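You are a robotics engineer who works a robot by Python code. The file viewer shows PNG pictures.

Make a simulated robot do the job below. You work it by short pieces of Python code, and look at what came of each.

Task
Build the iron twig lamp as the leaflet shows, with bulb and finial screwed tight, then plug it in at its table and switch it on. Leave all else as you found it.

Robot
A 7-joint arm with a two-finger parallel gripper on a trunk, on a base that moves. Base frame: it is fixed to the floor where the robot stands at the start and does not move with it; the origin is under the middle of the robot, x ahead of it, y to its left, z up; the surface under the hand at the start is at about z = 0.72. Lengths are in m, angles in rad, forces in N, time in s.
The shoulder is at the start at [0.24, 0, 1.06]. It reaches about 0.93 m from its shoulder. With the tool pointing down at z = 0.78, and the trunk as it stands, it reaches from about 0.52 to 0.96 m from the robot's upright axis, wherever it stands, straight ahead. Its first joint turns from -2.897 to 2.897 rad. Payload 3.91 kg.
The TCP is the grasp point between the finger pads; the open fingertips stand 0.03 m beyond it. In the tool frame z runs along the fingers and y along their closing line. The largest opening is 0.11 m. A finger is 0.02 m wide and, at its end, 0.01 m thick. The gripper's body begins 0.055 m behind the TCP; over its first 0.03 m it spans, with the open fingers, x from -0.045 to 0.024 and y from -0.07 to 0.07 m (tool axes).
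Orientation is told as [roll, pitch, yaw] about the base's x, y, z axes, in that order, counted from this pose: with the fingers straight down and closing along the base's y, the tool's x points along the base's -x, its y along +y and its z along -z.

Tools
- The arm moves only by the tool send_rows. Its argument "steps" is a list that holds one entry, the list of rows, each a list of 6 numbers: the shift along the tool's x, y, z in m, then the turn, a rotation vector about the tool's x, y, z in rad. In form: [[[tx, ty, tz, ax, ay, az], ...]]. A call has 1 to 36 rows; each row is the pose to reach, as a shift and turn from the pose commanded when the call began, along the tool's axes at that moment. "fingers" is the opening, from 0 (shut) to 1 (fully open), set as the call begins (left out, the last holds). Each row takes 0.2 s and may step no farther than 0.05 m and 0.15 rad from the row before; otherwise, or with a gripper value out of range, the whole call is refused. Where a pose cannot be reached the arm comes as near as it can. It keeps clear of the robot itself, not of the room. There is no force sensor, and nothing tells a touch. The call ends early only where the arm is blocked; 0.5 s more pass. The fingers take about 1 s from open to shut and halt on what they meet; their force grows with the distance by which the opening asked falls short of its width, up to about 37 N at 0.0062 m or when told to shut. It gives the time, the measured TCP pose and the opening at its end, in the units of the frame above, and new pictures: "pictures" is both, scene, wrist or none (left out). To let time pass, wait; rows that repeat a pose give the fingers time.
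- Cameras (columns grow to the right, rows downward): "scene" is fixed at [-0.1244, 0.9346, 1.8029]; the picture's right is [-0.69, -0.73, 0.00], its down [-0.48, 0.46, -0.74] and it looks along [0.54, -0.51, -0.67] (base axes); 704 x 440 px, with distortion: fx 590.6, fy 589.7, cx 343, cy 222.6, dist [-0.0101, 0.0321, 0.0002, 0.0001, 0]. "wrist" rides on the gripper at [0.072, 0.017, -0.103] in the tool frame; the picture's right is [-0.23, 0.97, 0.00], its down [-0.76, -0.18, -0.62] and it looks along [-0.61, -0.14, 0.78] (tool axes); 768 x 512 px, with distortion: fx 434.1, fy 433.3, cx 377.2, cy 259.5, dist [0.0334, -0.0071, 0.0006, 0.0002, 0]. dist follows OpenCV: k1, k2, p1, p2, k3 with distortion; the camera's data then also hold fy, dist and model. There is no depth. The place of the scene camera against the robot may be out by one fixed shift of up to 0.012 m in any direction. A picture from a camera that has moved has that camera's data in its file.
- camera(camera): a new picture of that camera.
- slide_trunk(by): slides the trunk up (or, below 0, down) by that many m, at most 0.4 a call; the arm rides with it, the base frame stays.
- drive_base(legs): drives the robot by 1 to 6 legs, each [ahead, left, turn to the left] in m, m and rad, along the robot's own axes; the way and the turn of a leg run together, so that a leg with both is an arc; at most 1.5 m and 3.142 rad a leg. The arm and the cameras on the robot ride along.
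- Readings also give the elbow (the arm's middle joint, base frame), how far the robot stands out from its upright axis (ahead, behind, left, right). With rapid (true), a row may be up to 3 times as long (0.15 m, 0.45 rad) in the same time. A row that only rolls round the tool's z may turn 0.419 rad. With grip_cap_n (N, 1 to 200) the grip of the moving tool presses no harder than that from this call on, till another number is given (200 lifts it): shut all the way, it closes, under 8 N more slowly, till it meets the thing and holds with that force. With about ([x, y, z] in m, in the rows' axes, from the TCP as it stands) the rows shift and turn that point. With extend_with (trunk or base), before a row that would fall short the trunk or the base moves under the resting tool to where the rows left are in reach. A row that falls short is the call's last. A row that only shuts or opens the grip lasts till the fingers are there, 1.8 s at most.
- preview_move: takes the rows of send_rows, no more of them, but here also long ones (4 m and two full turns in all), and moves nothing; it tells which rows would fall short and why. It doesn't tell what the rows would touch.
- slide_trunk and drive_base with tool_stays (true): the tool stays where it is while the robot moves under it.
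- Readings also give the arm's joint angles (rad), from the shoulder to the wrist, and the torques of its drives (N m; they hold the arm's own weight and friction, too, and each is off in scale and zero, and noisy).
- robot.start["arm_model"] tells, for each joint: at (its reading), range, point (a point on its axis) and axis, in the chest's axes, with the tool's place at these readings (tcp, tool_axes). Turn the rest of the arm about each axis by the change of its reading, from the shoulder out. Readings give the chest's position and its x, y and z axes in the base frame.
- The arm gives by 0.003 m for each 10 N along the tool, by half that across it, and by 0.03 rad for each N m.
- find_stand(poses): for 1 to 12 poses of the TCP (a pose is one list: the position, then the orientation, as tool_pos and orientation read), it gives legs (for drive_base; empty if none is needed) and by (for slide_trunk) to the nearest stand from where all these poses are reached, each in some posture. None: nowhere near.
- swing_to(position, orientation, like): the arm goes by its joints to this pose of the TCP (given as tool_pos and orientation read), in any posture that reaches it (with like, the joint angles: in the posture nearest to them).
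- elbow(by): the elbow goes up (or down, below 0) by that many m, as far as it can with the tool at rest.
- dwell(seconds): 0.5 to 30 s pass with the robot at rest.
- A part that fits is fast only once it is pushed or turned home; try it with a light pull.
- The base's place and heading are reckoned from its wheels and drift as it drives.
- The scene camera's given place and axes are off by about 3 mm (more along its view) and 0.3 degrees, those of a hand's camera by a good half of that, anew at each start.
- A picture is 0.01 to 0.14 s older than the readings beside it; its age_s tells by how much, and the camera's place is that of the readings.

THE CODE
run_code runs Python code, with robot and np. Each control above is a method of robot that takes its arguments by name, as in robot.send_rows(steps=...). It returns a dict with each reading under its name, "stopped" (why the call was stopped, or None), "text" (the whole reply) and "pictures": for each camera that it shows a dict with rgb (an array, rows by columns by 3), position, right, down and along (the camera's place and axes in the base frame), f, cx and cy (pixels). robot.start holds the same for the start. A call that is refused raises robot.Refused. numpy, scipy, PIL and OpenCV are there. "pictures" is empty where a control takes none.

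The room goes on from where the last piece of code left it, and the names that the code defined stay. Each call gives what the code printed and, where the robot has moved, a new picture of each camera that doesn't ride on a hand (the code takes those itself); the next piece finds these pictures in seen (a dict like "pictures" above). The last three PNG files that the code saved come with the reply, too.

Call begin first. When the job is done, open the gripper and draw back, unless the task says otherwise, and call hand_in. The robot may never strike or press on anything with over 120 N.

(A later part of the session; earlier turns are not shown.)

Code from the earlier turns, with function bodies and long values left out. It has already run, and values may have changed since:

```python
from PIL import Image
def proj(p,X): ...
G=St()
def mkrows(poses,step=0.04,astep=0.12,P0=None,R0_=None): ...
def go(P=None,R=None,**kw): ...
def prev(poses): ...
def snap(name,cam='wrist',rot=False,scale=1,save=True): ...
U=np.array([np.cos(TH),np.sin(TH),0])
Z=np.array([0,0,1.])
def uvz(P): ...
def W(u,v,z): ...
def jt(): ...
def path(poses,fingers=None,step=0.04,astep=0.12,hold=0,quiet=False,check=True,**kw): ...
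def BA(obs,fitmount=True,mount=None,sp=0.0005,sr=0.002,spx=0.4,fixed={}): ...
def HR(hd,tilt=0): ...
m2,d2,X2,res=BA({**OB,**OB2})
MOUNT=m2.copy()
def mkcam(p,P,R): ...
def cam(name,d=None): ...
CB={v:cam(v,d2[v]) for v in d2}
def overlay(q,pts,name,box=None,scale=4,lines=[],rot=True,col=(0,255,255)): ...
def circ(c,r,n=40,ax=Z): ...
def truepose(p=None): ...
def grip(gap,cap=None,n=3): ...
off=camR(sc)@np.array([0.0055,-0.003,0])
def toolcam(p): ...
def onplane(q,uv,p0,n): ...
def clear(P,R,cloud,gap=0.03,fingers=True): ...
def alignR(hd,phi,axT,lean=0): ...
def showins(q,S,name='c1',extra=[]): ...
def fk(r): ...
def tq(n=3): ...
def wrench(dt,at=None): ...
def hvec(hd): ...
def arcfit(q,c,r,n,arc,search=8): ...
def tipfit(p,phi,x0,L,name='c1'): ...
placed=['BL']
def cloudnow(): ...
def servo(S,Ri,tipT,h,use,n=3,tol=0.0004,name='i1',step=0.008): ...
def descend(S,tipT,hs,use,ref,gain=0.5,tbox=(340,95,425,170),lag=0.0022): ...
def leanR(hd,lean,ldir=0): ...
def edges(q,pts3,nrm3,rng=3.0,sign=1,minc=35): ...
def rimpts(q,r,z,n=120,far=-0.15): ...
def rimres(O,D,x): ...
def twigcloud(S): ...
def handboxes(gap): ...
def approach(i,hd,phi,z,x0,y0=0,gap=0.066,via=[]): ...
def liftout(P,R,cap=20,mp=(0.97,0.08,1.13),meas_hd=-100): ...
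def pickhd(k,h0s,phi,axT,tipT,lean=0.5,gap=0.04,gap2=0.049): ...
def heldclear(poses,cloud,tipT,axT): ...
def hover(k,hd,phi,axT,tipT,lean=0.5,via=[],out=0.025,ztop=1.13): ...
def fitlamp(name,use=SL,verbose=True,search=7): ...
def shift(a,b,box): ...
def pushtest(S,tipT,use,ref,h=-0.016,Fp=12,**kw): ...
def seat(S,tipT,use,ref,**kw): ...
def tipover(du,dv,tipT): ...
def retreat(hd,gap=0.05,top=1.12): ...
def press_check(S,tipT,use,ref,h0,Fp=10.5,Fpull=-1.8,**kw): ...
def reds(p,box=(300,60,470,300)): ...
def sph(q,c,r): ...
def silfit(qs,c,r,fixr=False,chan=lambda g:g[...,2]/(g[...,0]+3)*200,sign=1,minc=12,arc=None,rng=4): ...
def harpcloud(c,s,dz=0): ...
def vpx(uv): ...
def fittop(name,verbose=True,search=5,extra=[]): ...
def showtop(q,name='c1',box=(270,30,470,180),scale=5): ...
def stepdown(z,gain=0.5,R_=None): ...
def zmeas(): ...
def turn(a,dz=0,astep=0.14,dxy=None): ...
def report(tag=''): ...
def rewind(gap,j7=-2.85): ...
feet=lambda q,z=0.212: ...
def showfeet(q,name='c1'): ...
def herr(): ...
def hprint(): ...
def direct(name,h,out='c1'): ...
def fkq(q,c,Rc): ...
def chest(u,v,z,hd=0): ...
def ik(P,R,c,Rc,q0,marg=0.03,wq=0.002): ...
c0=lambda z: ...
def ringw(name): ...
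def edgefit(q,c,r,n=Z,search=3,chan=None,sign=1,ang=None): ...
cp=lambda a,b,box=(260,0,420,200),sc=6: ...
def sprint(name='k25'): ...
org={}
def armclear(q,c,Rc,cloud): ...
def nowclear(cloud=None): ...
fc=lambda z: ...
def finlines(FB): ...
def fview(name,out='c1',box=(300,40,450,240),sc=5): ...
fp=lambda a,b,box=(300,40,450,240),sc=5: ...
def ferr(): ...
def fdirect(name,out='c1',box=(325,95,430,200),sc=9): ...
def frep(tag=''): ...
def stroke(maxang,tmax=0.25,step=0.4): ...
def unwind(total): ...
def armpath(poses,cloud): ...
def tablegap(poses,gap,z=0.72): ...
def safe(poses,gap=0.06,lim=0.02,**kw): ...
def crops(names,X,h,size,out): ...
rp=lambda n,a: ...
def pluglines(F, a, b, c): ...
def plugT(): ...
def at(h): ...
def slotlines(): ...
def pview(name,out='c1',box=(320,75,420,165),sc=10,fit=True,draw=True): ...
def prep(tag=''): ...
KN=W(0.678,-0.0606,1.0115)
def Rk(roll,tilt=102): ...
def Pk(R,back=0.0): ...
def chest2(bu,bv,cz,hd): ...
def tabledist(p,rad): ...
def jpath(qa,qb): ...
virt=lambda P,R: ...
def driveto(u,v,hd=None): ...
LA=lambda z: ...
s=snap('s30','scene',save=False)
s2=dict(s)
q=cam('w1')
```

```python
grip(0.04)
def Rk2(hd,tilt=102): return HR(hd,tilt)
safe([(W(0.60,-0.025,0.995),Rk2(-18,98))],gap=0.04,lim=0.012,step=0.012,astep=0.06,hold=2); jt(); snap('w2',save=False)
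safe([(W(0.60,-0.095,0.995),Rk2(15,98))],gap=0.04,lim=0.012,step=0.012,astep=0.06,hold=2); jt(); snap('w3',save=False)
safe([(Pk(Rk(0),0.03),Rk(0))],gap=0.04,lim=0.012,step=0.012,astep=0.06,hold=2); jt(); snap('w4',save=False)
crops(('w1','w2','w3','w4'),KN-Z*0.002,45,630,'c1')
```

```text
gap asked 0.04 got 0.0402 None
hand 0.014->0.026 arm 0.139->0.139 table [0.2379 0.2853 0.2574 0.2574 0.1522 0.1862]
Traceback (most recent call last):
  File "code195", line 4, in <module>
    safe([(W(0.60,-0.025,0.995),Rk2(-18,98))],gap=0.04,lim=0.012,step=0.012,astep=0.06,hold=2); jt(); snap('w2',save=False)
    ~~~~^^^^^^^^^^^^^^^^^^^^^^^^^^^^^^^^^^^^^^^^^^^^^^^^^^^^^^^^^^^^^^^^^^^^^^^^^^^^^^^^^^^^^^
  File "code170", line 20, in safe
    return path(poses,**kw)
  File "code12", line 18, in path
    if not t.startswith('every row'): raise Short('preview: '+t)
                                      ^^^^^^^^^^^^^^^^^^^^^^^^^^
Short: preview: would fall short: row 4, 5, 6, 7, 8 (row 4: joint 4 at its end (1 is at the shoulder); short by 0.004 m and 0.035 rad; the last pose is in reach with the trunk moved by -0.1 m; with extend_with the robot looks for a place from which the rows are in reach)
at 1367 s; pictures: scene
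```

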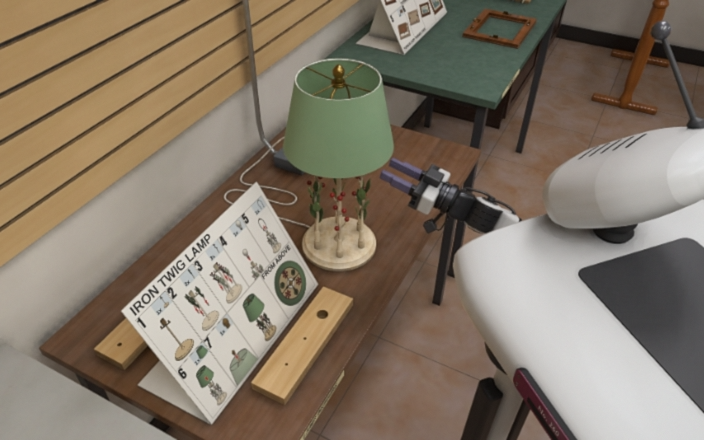

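```python
safe([(W(0.60,-0.11,0.995),Rk2(22,98))],gap=0.04,lim=0.008,step=0.012,astep=0.06,hold=2); jt(); snap('w2',save=False)
safe([(W(0.61,-0.06,0.995),Rk2(0,88))],gap=0.04,lim=0.008,step=0.012,astep=0.06,hold=2); jt(); snap('w3',save=False)
safe([(Pk(Rk(0),0.025),Rk(0))],gap=0.04,lim=0.008,step=0.012,astep=0.06,hold=2); jt(); snap('w4',save=False)
crops(('w1','w2','w3','w4'),KN-Z*0.002,45,630,'c1')
```

```text
hand 0.013->0.026 arm 0.152->0.152 table [0.2379 0.2853 0.2574 0.2574 0.1522 0.1862]
t=1369.3 pos [0.6009 0.0904 0.9951] ori [ 3.134 -1.436 -2.425] gap 0.0402 err mm [-2.5  0.6  0.1] aerr [-0.002  0.004 -0.004] stop None
q [ 1.356  1.641 -1.587  2.053  0.466  0.457  1.18 ] elbow uvz [ 0.0506 -0.1367  0.9777] roll room [2.269, -5.585]
hand 0.026->0.026 arm 0.126->0.126 table [0.2395 0.2871 0.2585 0.2584 0.1545 0.1887]
t=1371.4 pos [0.5945 0.1399 0.9948] ori [ 0.118 -1.535  0.21 ] gap 0.0402 err mm [-2.2 -0.4 -0.2] aerr [ 0.004  0.002 -0.001] stop None
q [ 1.349  1.573 -1.424  2.395  0.499 -0.344  1.176] elbow uvz [ 0.0507 -0.1362  0.9594] roll room [2.967, -2.443]
hand 0.022->0.022 arm 0.118->0.118 table [0.2422 0.289  0.2645 0.2645 0.1549 0.1881]
t=1372.9 pos [0.6096 0.1445 1.0052] ori [ 3.139 -1.36  -2.811] gap 0.0402 err mm [-2.  -0.3 -0.5] aerr [ 0.001 -0.001 -0.001] stop None
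q [ 1.262  1.234 -1.408  2.363  0.255 -0.332  1.098] elbow uvz [ 0.0874 -0.1328  0.8429] roll room [3.142, -3.491]
at 1373 s; pictures: scene, c1.png
```

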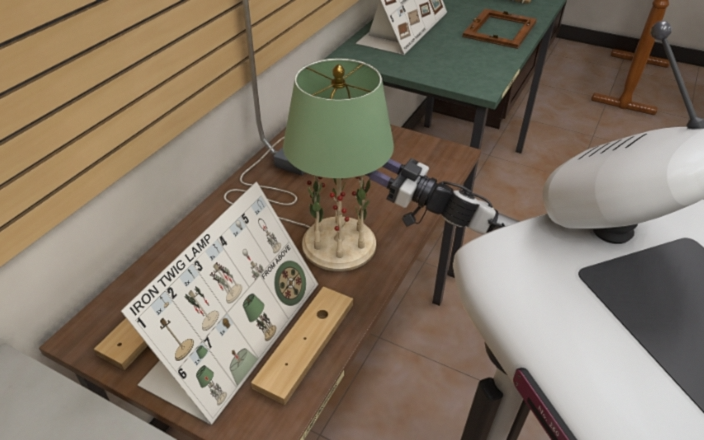

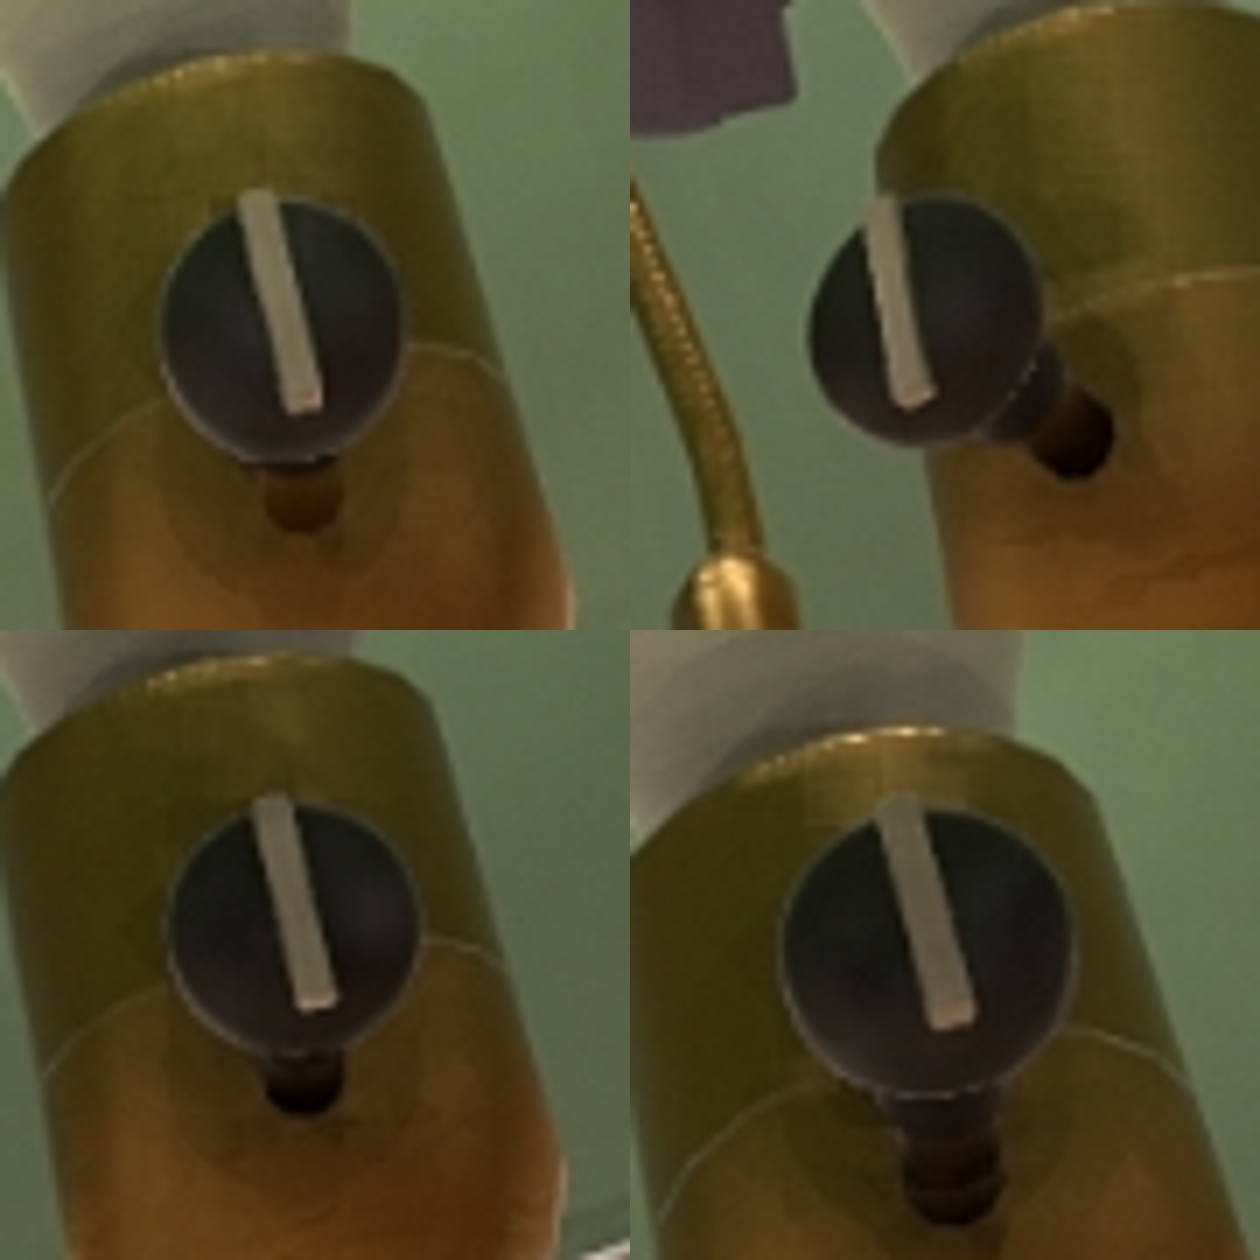

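```python
pk={'w1':dict(c=(283,329),t=(255,191),b=(302,402),r=(303,497)),'w2':dict(c=(295,320),t=(245,198),b=(277,399),r=(442,438)),
'w3':dict(c=(295,300),t=(271,166),b=(317,371),r=(304,447)),'w4':dict(c=(297,323),t=(266,168),b=(318,382),r=(321,545))}
ob={n:{k:rp(n,a) for k,a in d.items()} for n,d in pk.items()}
m,ds,XK,res=BA(ob,fitmount=False,mount=MOUNT); print({k:uvz(v).round(4) for k,v in XK.items()}); print({v:(np.abs(res[v]).max().round(2),(ds[v]*1000).round(1)) for v in res})
for v in ds: CB[v]=cam(v,ds[v])
q=CB['w4']; print('knob r',np.linalg.norm(onplane(q,rp('w4',(150,330)),XK['c'],U)-XK['c']),np.linalg.norm(onplane(q,rp('w4',(444,316)),XK['c'],U)-XK['c']))
ax0=XK['r']+U*0.0185; LB=lambda z:np.r_[ax0[:2],z]
Image.fromarray(np.vstack([overlay(CB[n],[XK['c']],None,box=(30,0,738,330),scale=2,lines=[circ(LB(1.033),0.1255,145),circ(XK['c'],0.008,33,U)]) for n in ('w2','w4')])).save('c1.png')
```

```text
{'b': array([ 0.6739, -0.0591,  1.0026]), 'c': array([ 0.6788, -0.0594,  1.0098]), 'r': array([ 0.7008, -0.0598,  1.0095]), 't': array([ 0.674 , -0.0595,  1.0168])}
{'w1': (np.float64(0.54), array([ 0.1, -0.7,  0.4,  0.5, -1.3, -1.1])), 'w2': (np.float64(0.22), array([ 0.1, -0.2,  0.1,  0.1,  0.3,  0. ])), 'w3': (np.float64(0.22), array([ 0.2,  0.5, -0.6, -0.3,  0.6,  0.3])), 'w4': (np.float64(0.38), array([-0.4,  0.4,  0.1, -0.2,  0.3,  0.4]))}
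knob r 0.008007843668198714 0.008052605906221389
at 1373 s; pictures: c1.png
```

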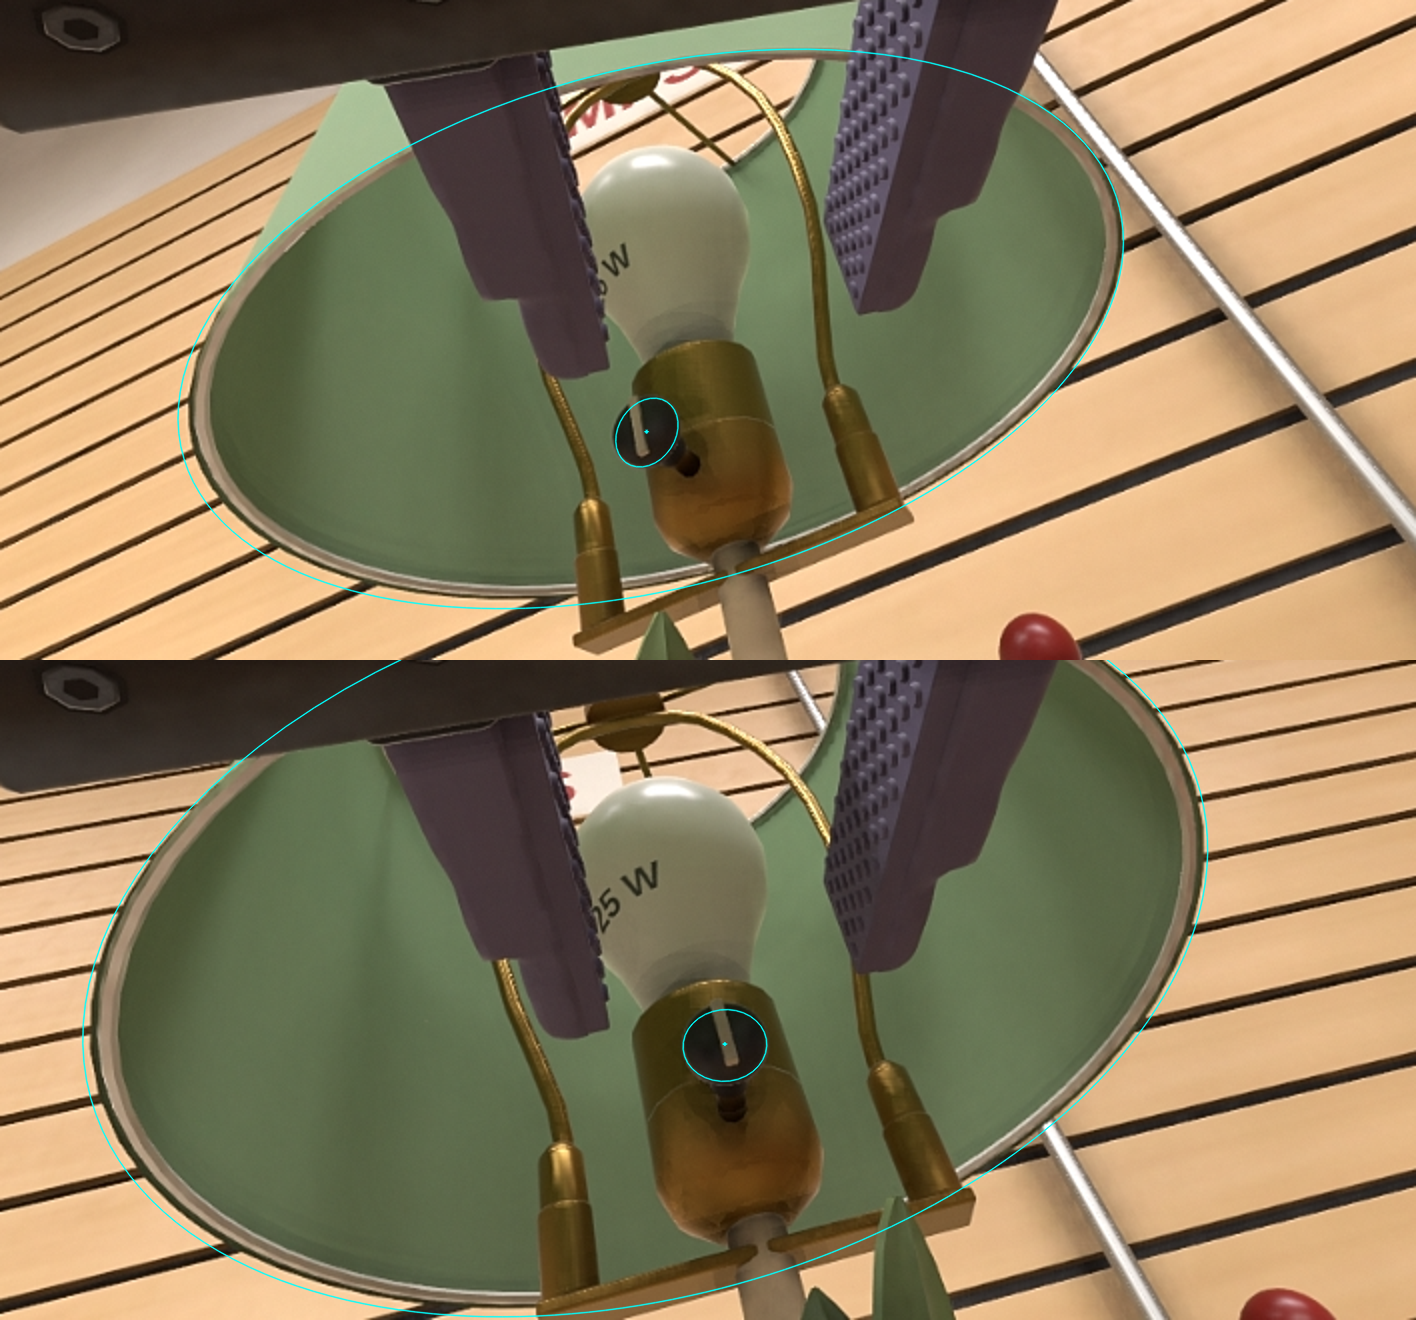

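```python
KN=XK['c'].copy(); KN[2]=1.0097
SHD=np.vstack([circ(W(0.7197,-0.060,z),r,721) for z,r in zip(np.linspace(1.031,1.081,11),np.linspace(0.1262,0.116,11))])
TW=np.vstack([twigcloud(X2[k]) for k in placed])
def Pk(R,back=0.0,ov=0.003): return KN-U*back-R[:,2]*(0.03-ov)
for tilt in (90,98,102,106,110):
    print(tilt,[round(clear(Pk(Rk(a,tilt)),Rk(a,tilt),SHD,0.016)*1000,1) for a in (0,15,30,45,60,90)],[round(clear(Pk(Rk(a,tilt)),Rk(a,tilt),TW,0.016)*1000) for a in (-45,0,45,90)])
```

```text
90 [np.float64(-2.7), np.float64(-3.3), np.float64(-3.3), np.float64(-3.3), np.float64(-3.3), np.float64(-3.3)] [29, 41, 29, 29]
98 [np.float64(2.5), np.float64(2.3), np.float64(-0.1), np.float64(-0.9), np.float64(-1.8), np.float64(-3.6)] [25, 35, 24, 29]
102 [np.float64(5.0), np.float64(4.7), np.float64(2.2), np.float64(0.4), np.float64(-1.2), np.float64(-4.1)] [22, 32, 22, 29]
106 [np.float64(7.9), np.float64(7.4), np.float64(4.8), np.float64(1.8), np.float64(-0.6), np.float64(-4.7)] [20, 28, 19, 29]
110 [np.float64(11.9), np.float64(10.4), np.float64(7.7), np.float64(3.3), np.float64(-0.1), np.float64(-5.6)] [17, 24, 17, 29]
at 1373 s; pictures: none, as the robot has not moved
```

```python
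TL=110; G.koff=np.zeros(3)
def kpose(a,back=0.0): R=Rk(a,TL); return (Pk(R,back)+G.koff,R)
def kclear(poses,gap): return round(min(clear(P-G.koff,R,SHD,gap) for P,R in mkrows(poses,0.005,0.05))*1000,1),round(min(clear(P-G.koff,R,TW,gap) for P,R in mkrows(poses,0.005,0.05))*1000,1)
grip(0.028)
ps=[kpose(0,0.025),kpose(-35,0.02),kpose(-35,0.012)]; print(kclear(ps,0.028),kclear([kpose(-35),kpose(0),kpose(35)],0.028))
t=prev(ps+[kpose(-35),kpose(0),kpose(35)])['text']
def kview(name,out='c1',sc=8):
    p=snap(name,save=False); Pt,Rt=truepose(p); q=mkcam(p,Pt,Rt); u=proj(q,[KN])[0].round().astype(int); org[name]=(u[0]-55,u[1]-45,u[0]+55,u[1]+55); org[name+'_s']=sc; CB[name]=q
    mid=Pt+Rt@np.array([0,0.0007,0.027]); print('mid-knob by pose',(uvz(mid-KN)*1000).round(1))
    return overlay(q,[KN],out,box=org[name],scale=sc,lines=[circ(KN,0.008,33,U)])
if t.startswith('every'):
    path(ps,step=0.008,astep=0.08,hold=2); jt(); kview('w5')
```

```text
gap asked 0.028 got 0.0283 None
(np.float64(14.4), np.float64(17.5)) (np.float64(5.5), np.float64(13.7))
every row is in reach
t=1376.8 pos [0.6257 0.1463 1.0021] ori [-2.026 -0.881  2.463] gap 0.0283 err mm [-2.2  0.3 -0. ] aerr [ 0.002  0.002 -0.003] stop None
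q [ 1.23   1.26  -1.445  2.208 -0.059  0.007  0.81 ] elbow uvz [ 0.099  -0.1363  0.8499] roll room [5.061, -6.283]
mid-knob by pose [-12.5   0.2   0.4]
at 1377 s; pictures: scene, c1.png
```

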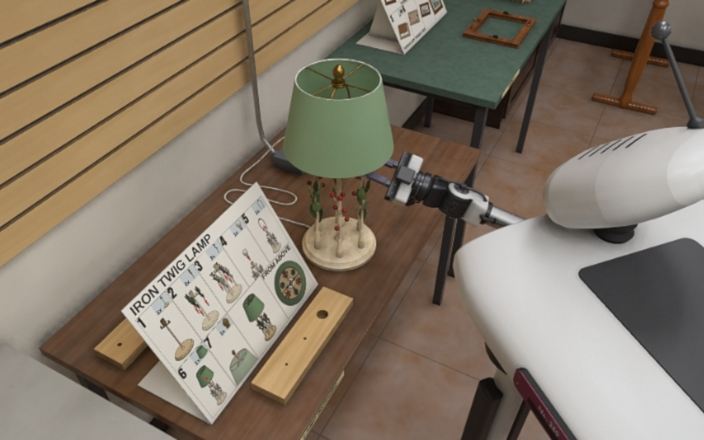

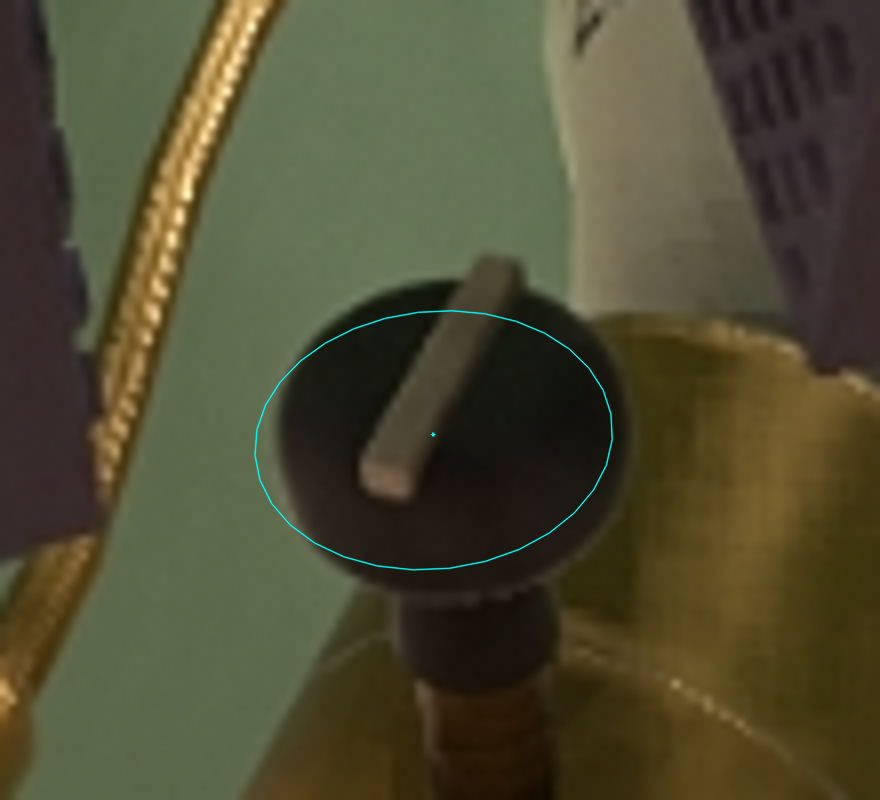

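```python
G.koff=-G.R[:,1]*0.0006+U*0.0004
path([kpose(-35)],step=0.004,hold=2); a=kview('w6',None,sc=7); G.t0=tq(3); print(kclear([kpose(-35)],0.028))
t=toolcam(G.pics['w6']); overlay(t,[[0,0.0007,0.027]],'c1',box=(310,110,450,230),scale=7,lines=[circ(np.array([0,0.0007,0.027]),0.008,33,G.R.T@U)]);
```

```text
t=1378.1 pos [0.6373 0.1491 1.0023] ori [-2.026 -0.883  2.462] gap 0.0283 err mm [-2.5 -0.4 -0.2] aerr [ 0.003  0.003 -0.004] stop None
mid-knob by pose [-1.   0.  -0.9]
(np.float64(5.5), np.float64(13.7))
at 1379 s; pictures: scene, c1.png
```

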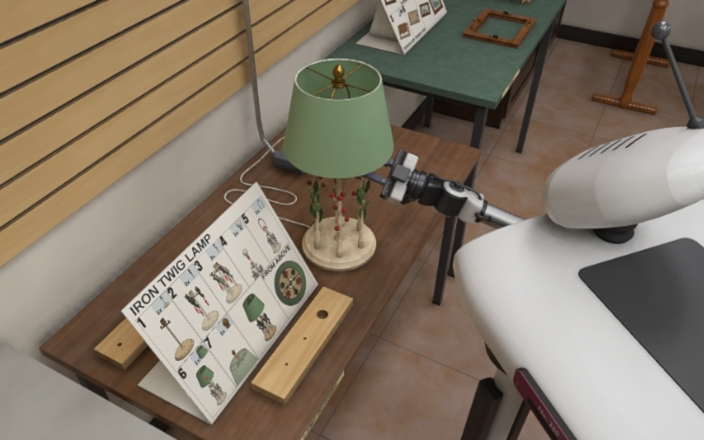

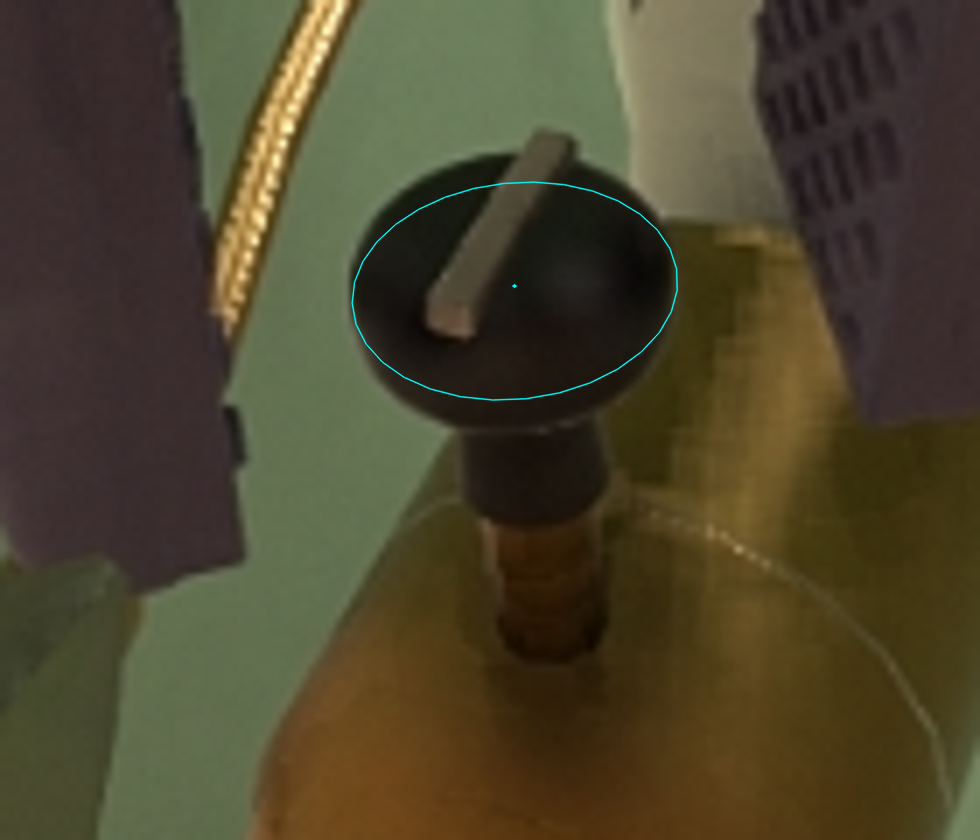

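```python
grip(0.0,cap=22,n=5); ims=[]
def krep(a):
    F=wrench(tq(2)-G.t0); p=snap('wk%d'%a,save=False); Pt,Rt=truepose(p)
    print(a,'F',F,'mid',(uvz(Pt+Rt@np.array([0,0.0007,0.027])-KN)*1000).round(1),'gap',G.r['finger_gap'],np.array(G.r['joint angles'])[4:])
    ims.append(overlay(toolcam(p),[],None,box=(320,110,440,230),scale=4)); return F
krep(-35)
for a in (-25,-15):
    path([kpose(a)],astep=0.045,hold=1,quiet=True); F=krep(a)
Image.fromarray(np.hstack(ims)).save('c1.png')
```

```text
gap asked 0.0 got 0.0153 None
-35 F [-0.95 -1.76  1.24 -0.11  0.31  0.26] mid [-1.  -0.1 -0.7] gap 0.0153 [-0.061  0.     0.805]
-25 F [ 1.16 -1.22  0.89 -0.02 -0.01  0.09] mid [-0.8  0.4  0.6] gap 0.0153 [-0.003 -0.07   0.859]
-15 F [ 2.14 -2.35  3.28 -0.32  1.2   0.57] mid [-0.9 -0.5  0.5] gap 0.0153 [ 0.052 -0.143  0.913]
at 1385 s; pictures: scene, c1.png
```

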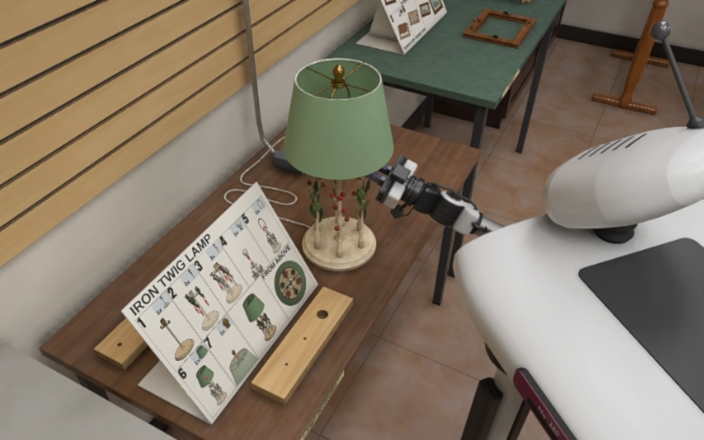

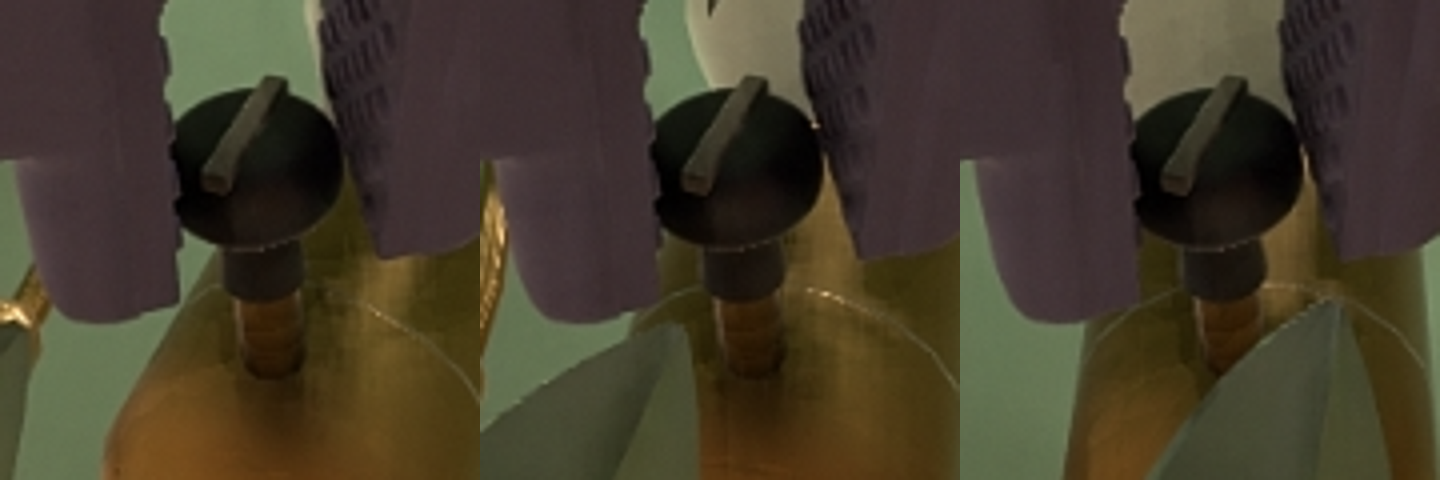

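```python
ims=[]
for a in (-5,5,15,25,35):
    path([kpose(a)],astep=0.045,hold=1,quiet=True); F=krep(a)
    if np.abs(F[:3]).max()>9: break
ims+= [ims[0]*0]*(6-len(ims))
Image.fromarray(np.vstack([np.hstack(ims[:3]),np.hstack(ims[3:])])).save('c1.png'); snap('w7',rot=True,scale=1.5);
```

```text
-5 F [ 4.38 -4.47  5.76 -0.42  1.48  0.99] mid [-1.2 -0.2 -0.6] gap 0.0153 [ 0.103 -0.232  0.969]
5 F [ 5.95 -5.97  8.73 -0.42  2.07  1.28] mid [-0.8  0.5 -0.3] gap 0.0153 [ 0.147 -0.325  1.026]
15 F [ 4.83 -3.36  9.56 -0.2   2.41  1.08] mid [-1.6  1.   0.1] gap 0.0153 [ 0.168 -0.429  1.122]
at 1391 s; pictures: scene, c1.png, w7.png
```

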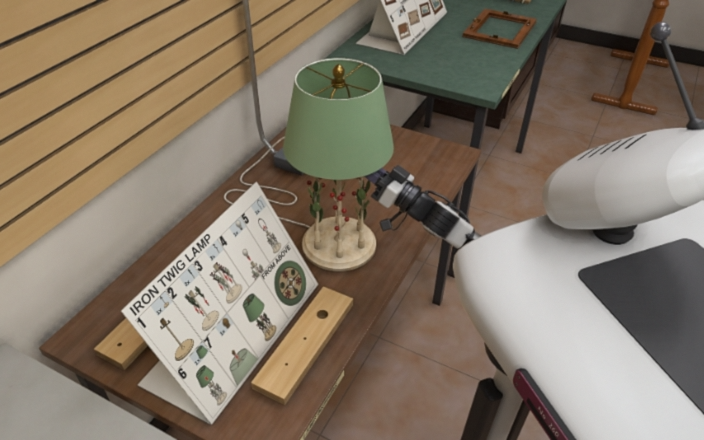

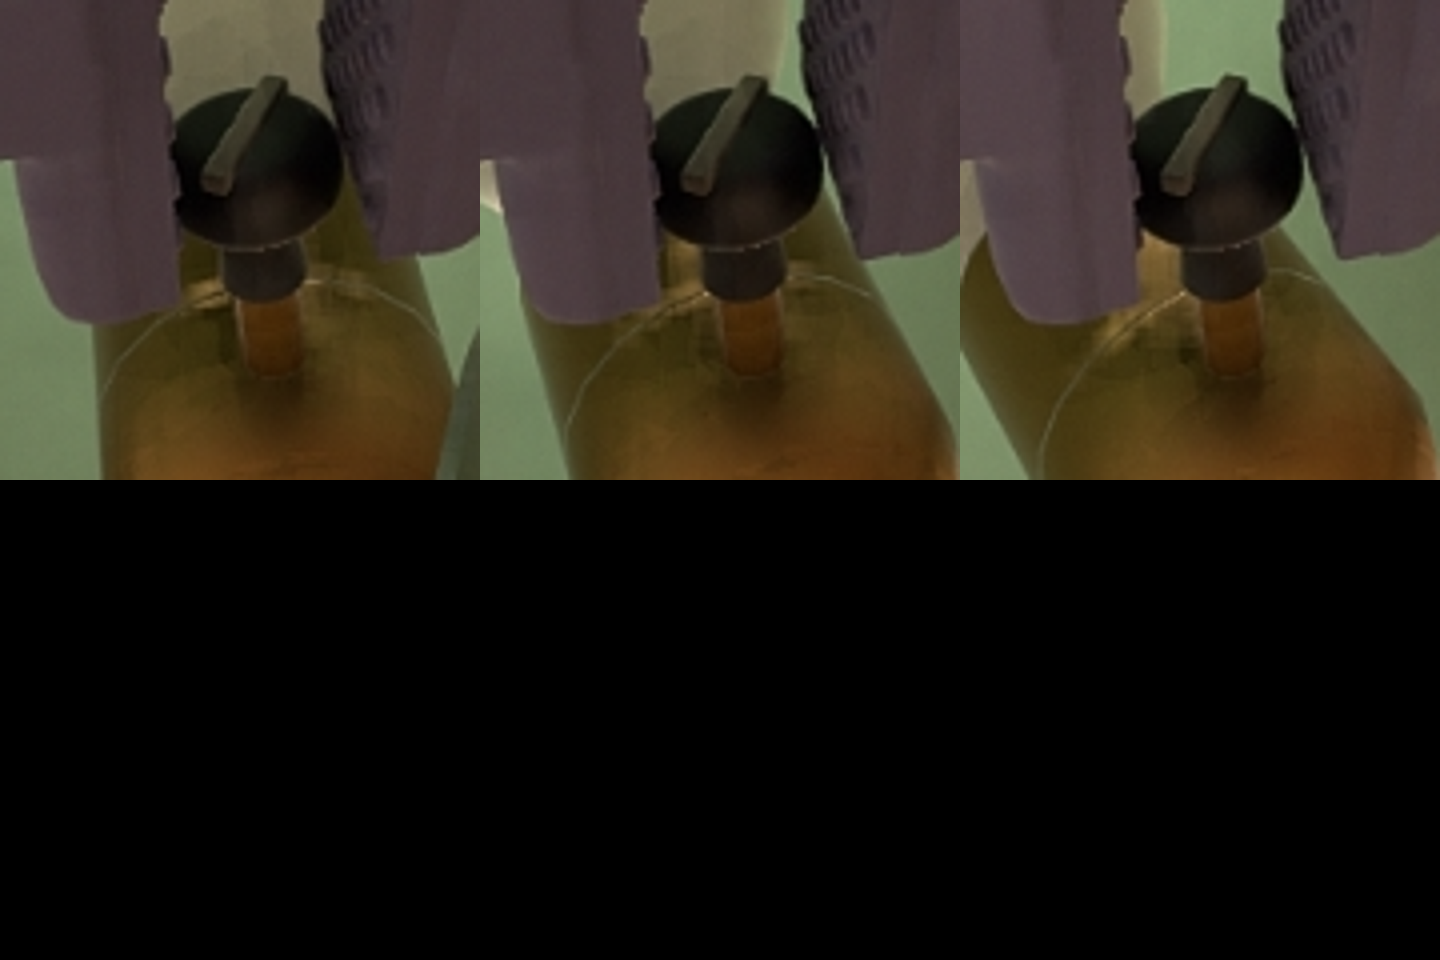

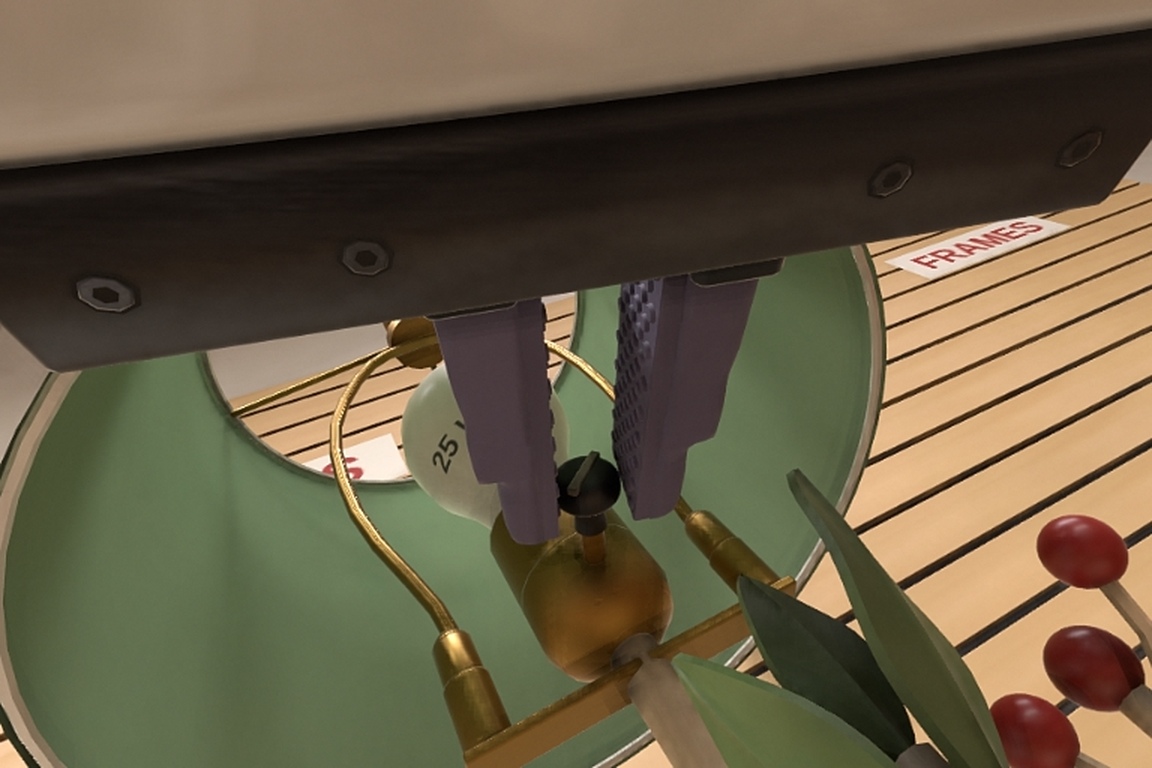

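```python
ims=[]
for a in (25,35):
    G.t0=tq(2); path([kpose(a)],astep=0.045,hold=1,quiet=True); F=krep(a)
snap('w8',rot=True,scale=1.5);
```

```text
25 F [ 2.33 -1.45  4.98  0.06  0.83  0.14] mid [-1.5  1.2 -0. ] gap 0.0153 [ 0.192 -0.531  1.194]
35 F [ 1.4  -1.2   3.18  0.05  0.68  0.26] mid [-0.7  1.5  0.6] gap 0.0153 [ 0.202 -0.642  1.292]
at 1395 s; pictures: scene, w8.png
```

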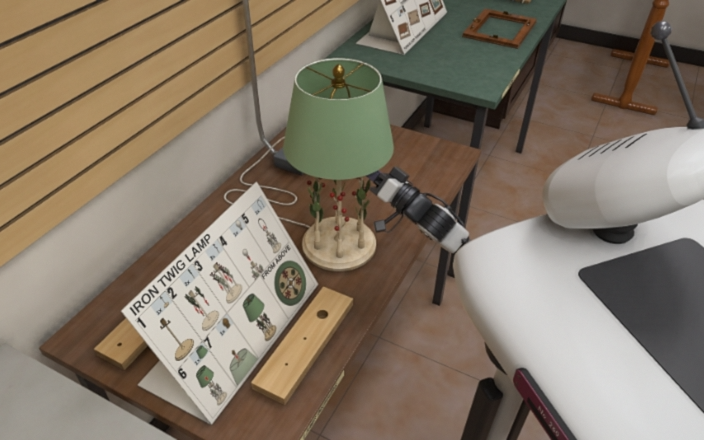

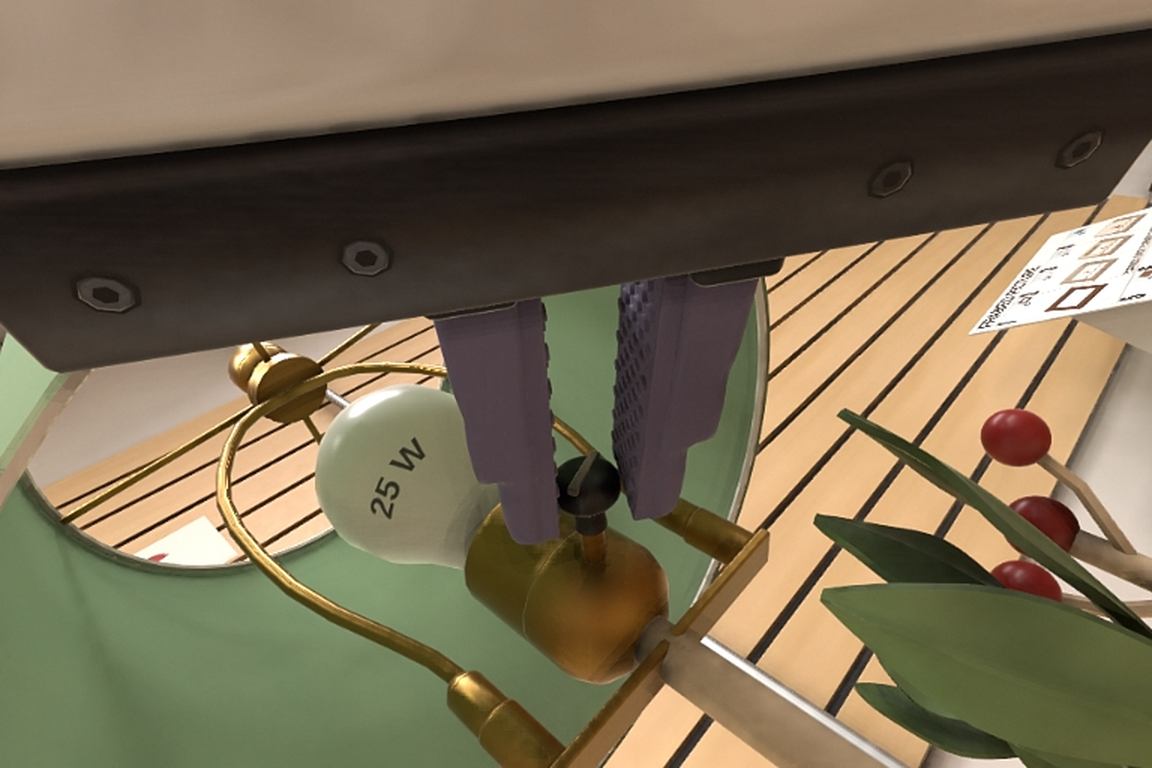

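```python
grip(0.028,n=4); a_=overlay(toolcam(snap('w9',save=False)),[],None,box=(310,110,450,230),scale=5)
path([kpose(0),kpose(-35)],astep=0.08,hold=2); p=snap('w10',rot=True,scale=1.5); t=toolcam(p)
b_=overlay(t,[[0,0.0007,0.027]],None,box=(310,110,450,230),scale=5,lines=[circ(np.array([0,0.0007,0.027]),0.008,33,G.R.T@U)]); Image.fromarray(np.hstack([a_,b_])).save('c1.png')
```

```text
gap asked 0.028 got 0.0283 None
t=1400.3 pos [0.637  0.15   1.0019] ori [-2.025 -0.874  2.463] gap 0.0283 err mm [-2.8  0.5 -0.6] aerr [-0.003 -0.003 -0.002] stop None
at 1400 s; pictures: scene, w10.png, c1.png
```

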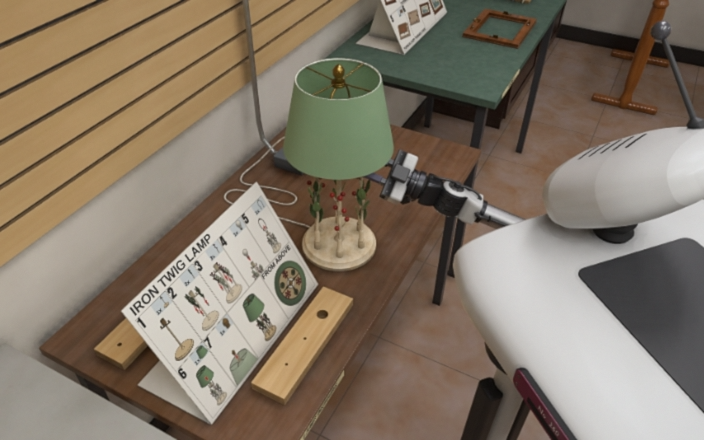

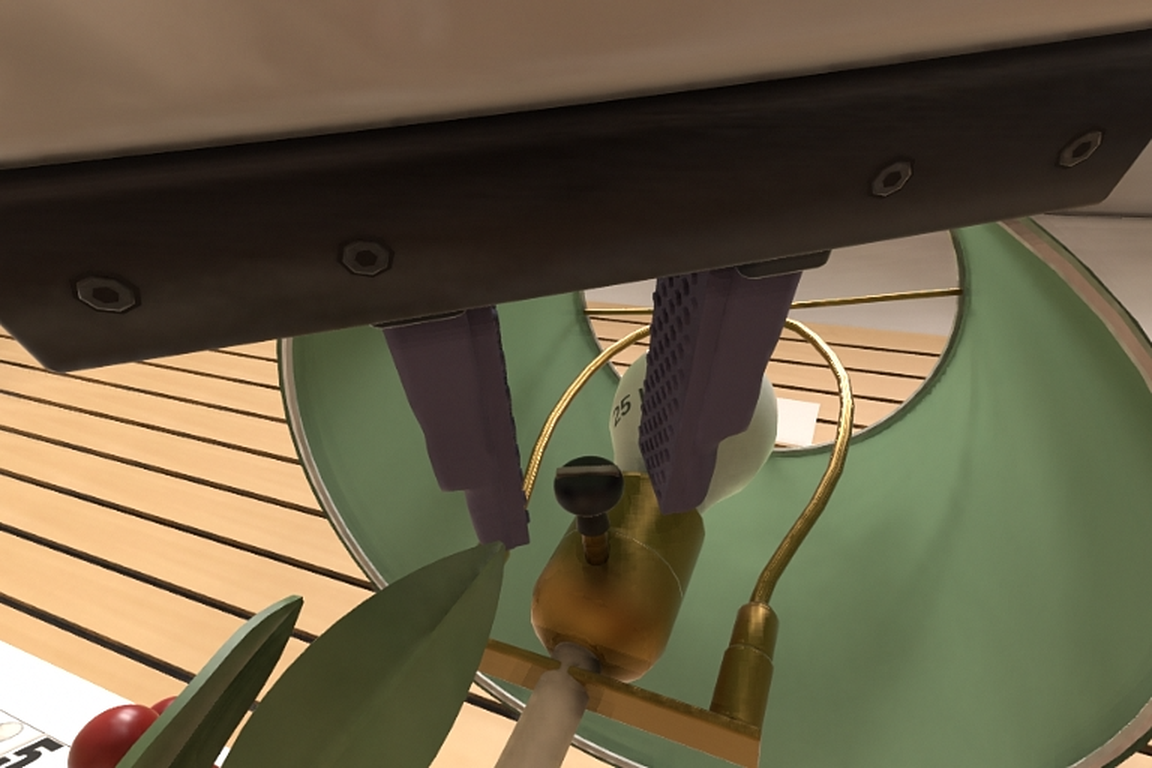

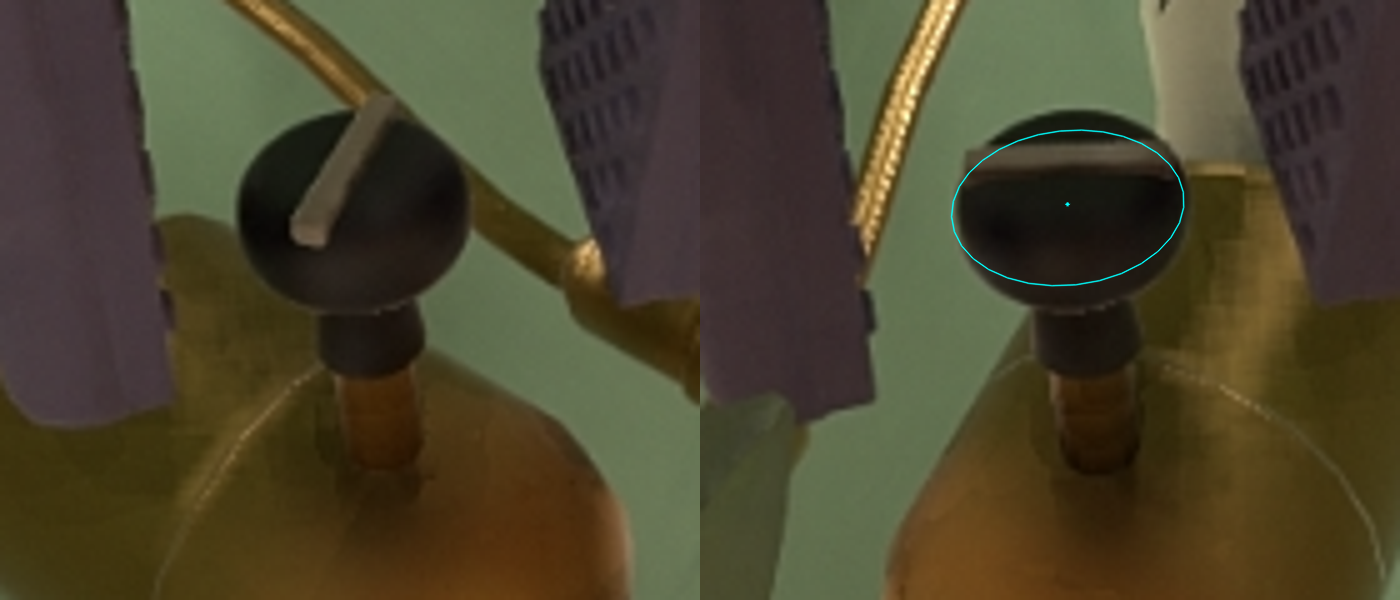

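```python
grip(0.0,cap=22,n=5); ims=[]
def lit():
    s=robot.camera(camera='scene')['pictures']['scene']['rgb'].astype(float); return s[120:165,310:370].mean((0,1)).round(1),s[70:92,315:330].mean((0,1)).round(1)
l0=lit(); print(l0); krep(-35)
for a in (-25,-15,-5,5,15):
    G.t0=tq(1); path([kpose(a)],astep=0.045,hold=1,quiet=True); F=krep(a); l=lit(); print('   knob',a+105,l)
    if np.abs(l[0]-l0[0]).max()>12 or np.abs(l[1]-l0[1]).max()>12: break
ims+= [ims[0]*0]*(6-len(ims))
Image.fromarray(np.vstack([np.hstack(ims[:3]),np.hstack(ims[3:])])).save('c1.png'); snap('w11',rot=True,scale=1.5);
```

```text
gap asked 0.0 got 0.0149 None
(array([111. , 129.5,  97.4]), array([81.1, 93.8, 65.3]))
-35 F [ -3.99   2.23 -10.24   0.8   -2.94  -0.58] mid [-1.2  0.  -0.2] gap 0.0149 [-0.03   0.003  0.777]
-25 F [ 1.05 -0.75 -0.11  0.07 -0.29  0.05] mid [-0.7 -0.7  0.7] gap 0.0149 [ 0.024 -0.058  0.826]
   knob 80 (array([110.9, 129.5,  97.4]), array([81. , 94. , 65.2]))
-15 F [ 2.24 -1.61  5.93 -0.24  0.84  0.32] mid [-1.5  0.5 -0.9] gap 0.0149 [ 0.08  -0.143  0.881]
   knob 90 (array([111. , 129.5,  97.4]), array([81.2, 94. , 65.5]))
-5 F [ 0.18 -0.51 -2.57 -0.16  0.12  0.2 ] mid [-0.8  0.4 -1. ] gap 0.015 [ 0.045 -0.229  1.023]
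   knob 100 (array([111. , 129.6,  97.4]), array([81.1, 94.1, 65.4]))
5 F [ 1.06 -1.11  1.9  -0.14  0.54  0.25] mid [-0.4  0.4  0.3] gap 0.015 [ 0.101 -0.323  1.084]
   knob 110 (array([111. , 129.5,  97.4]), array([81.1, 94. , 65.2]))
15 F [ 1.8  -1.64  7.83  0.02  1.14  0.3 ] mid [-1.1  1.1  0.2] gap 0.0155 [ 0.134 -0.421  1.145]
   knob 120 (array([111. , 129.6,  97.4]), array([81.3, 94.1, 65.5]))
at 1413 s; pictures: scene, c1.png, w11.png
```

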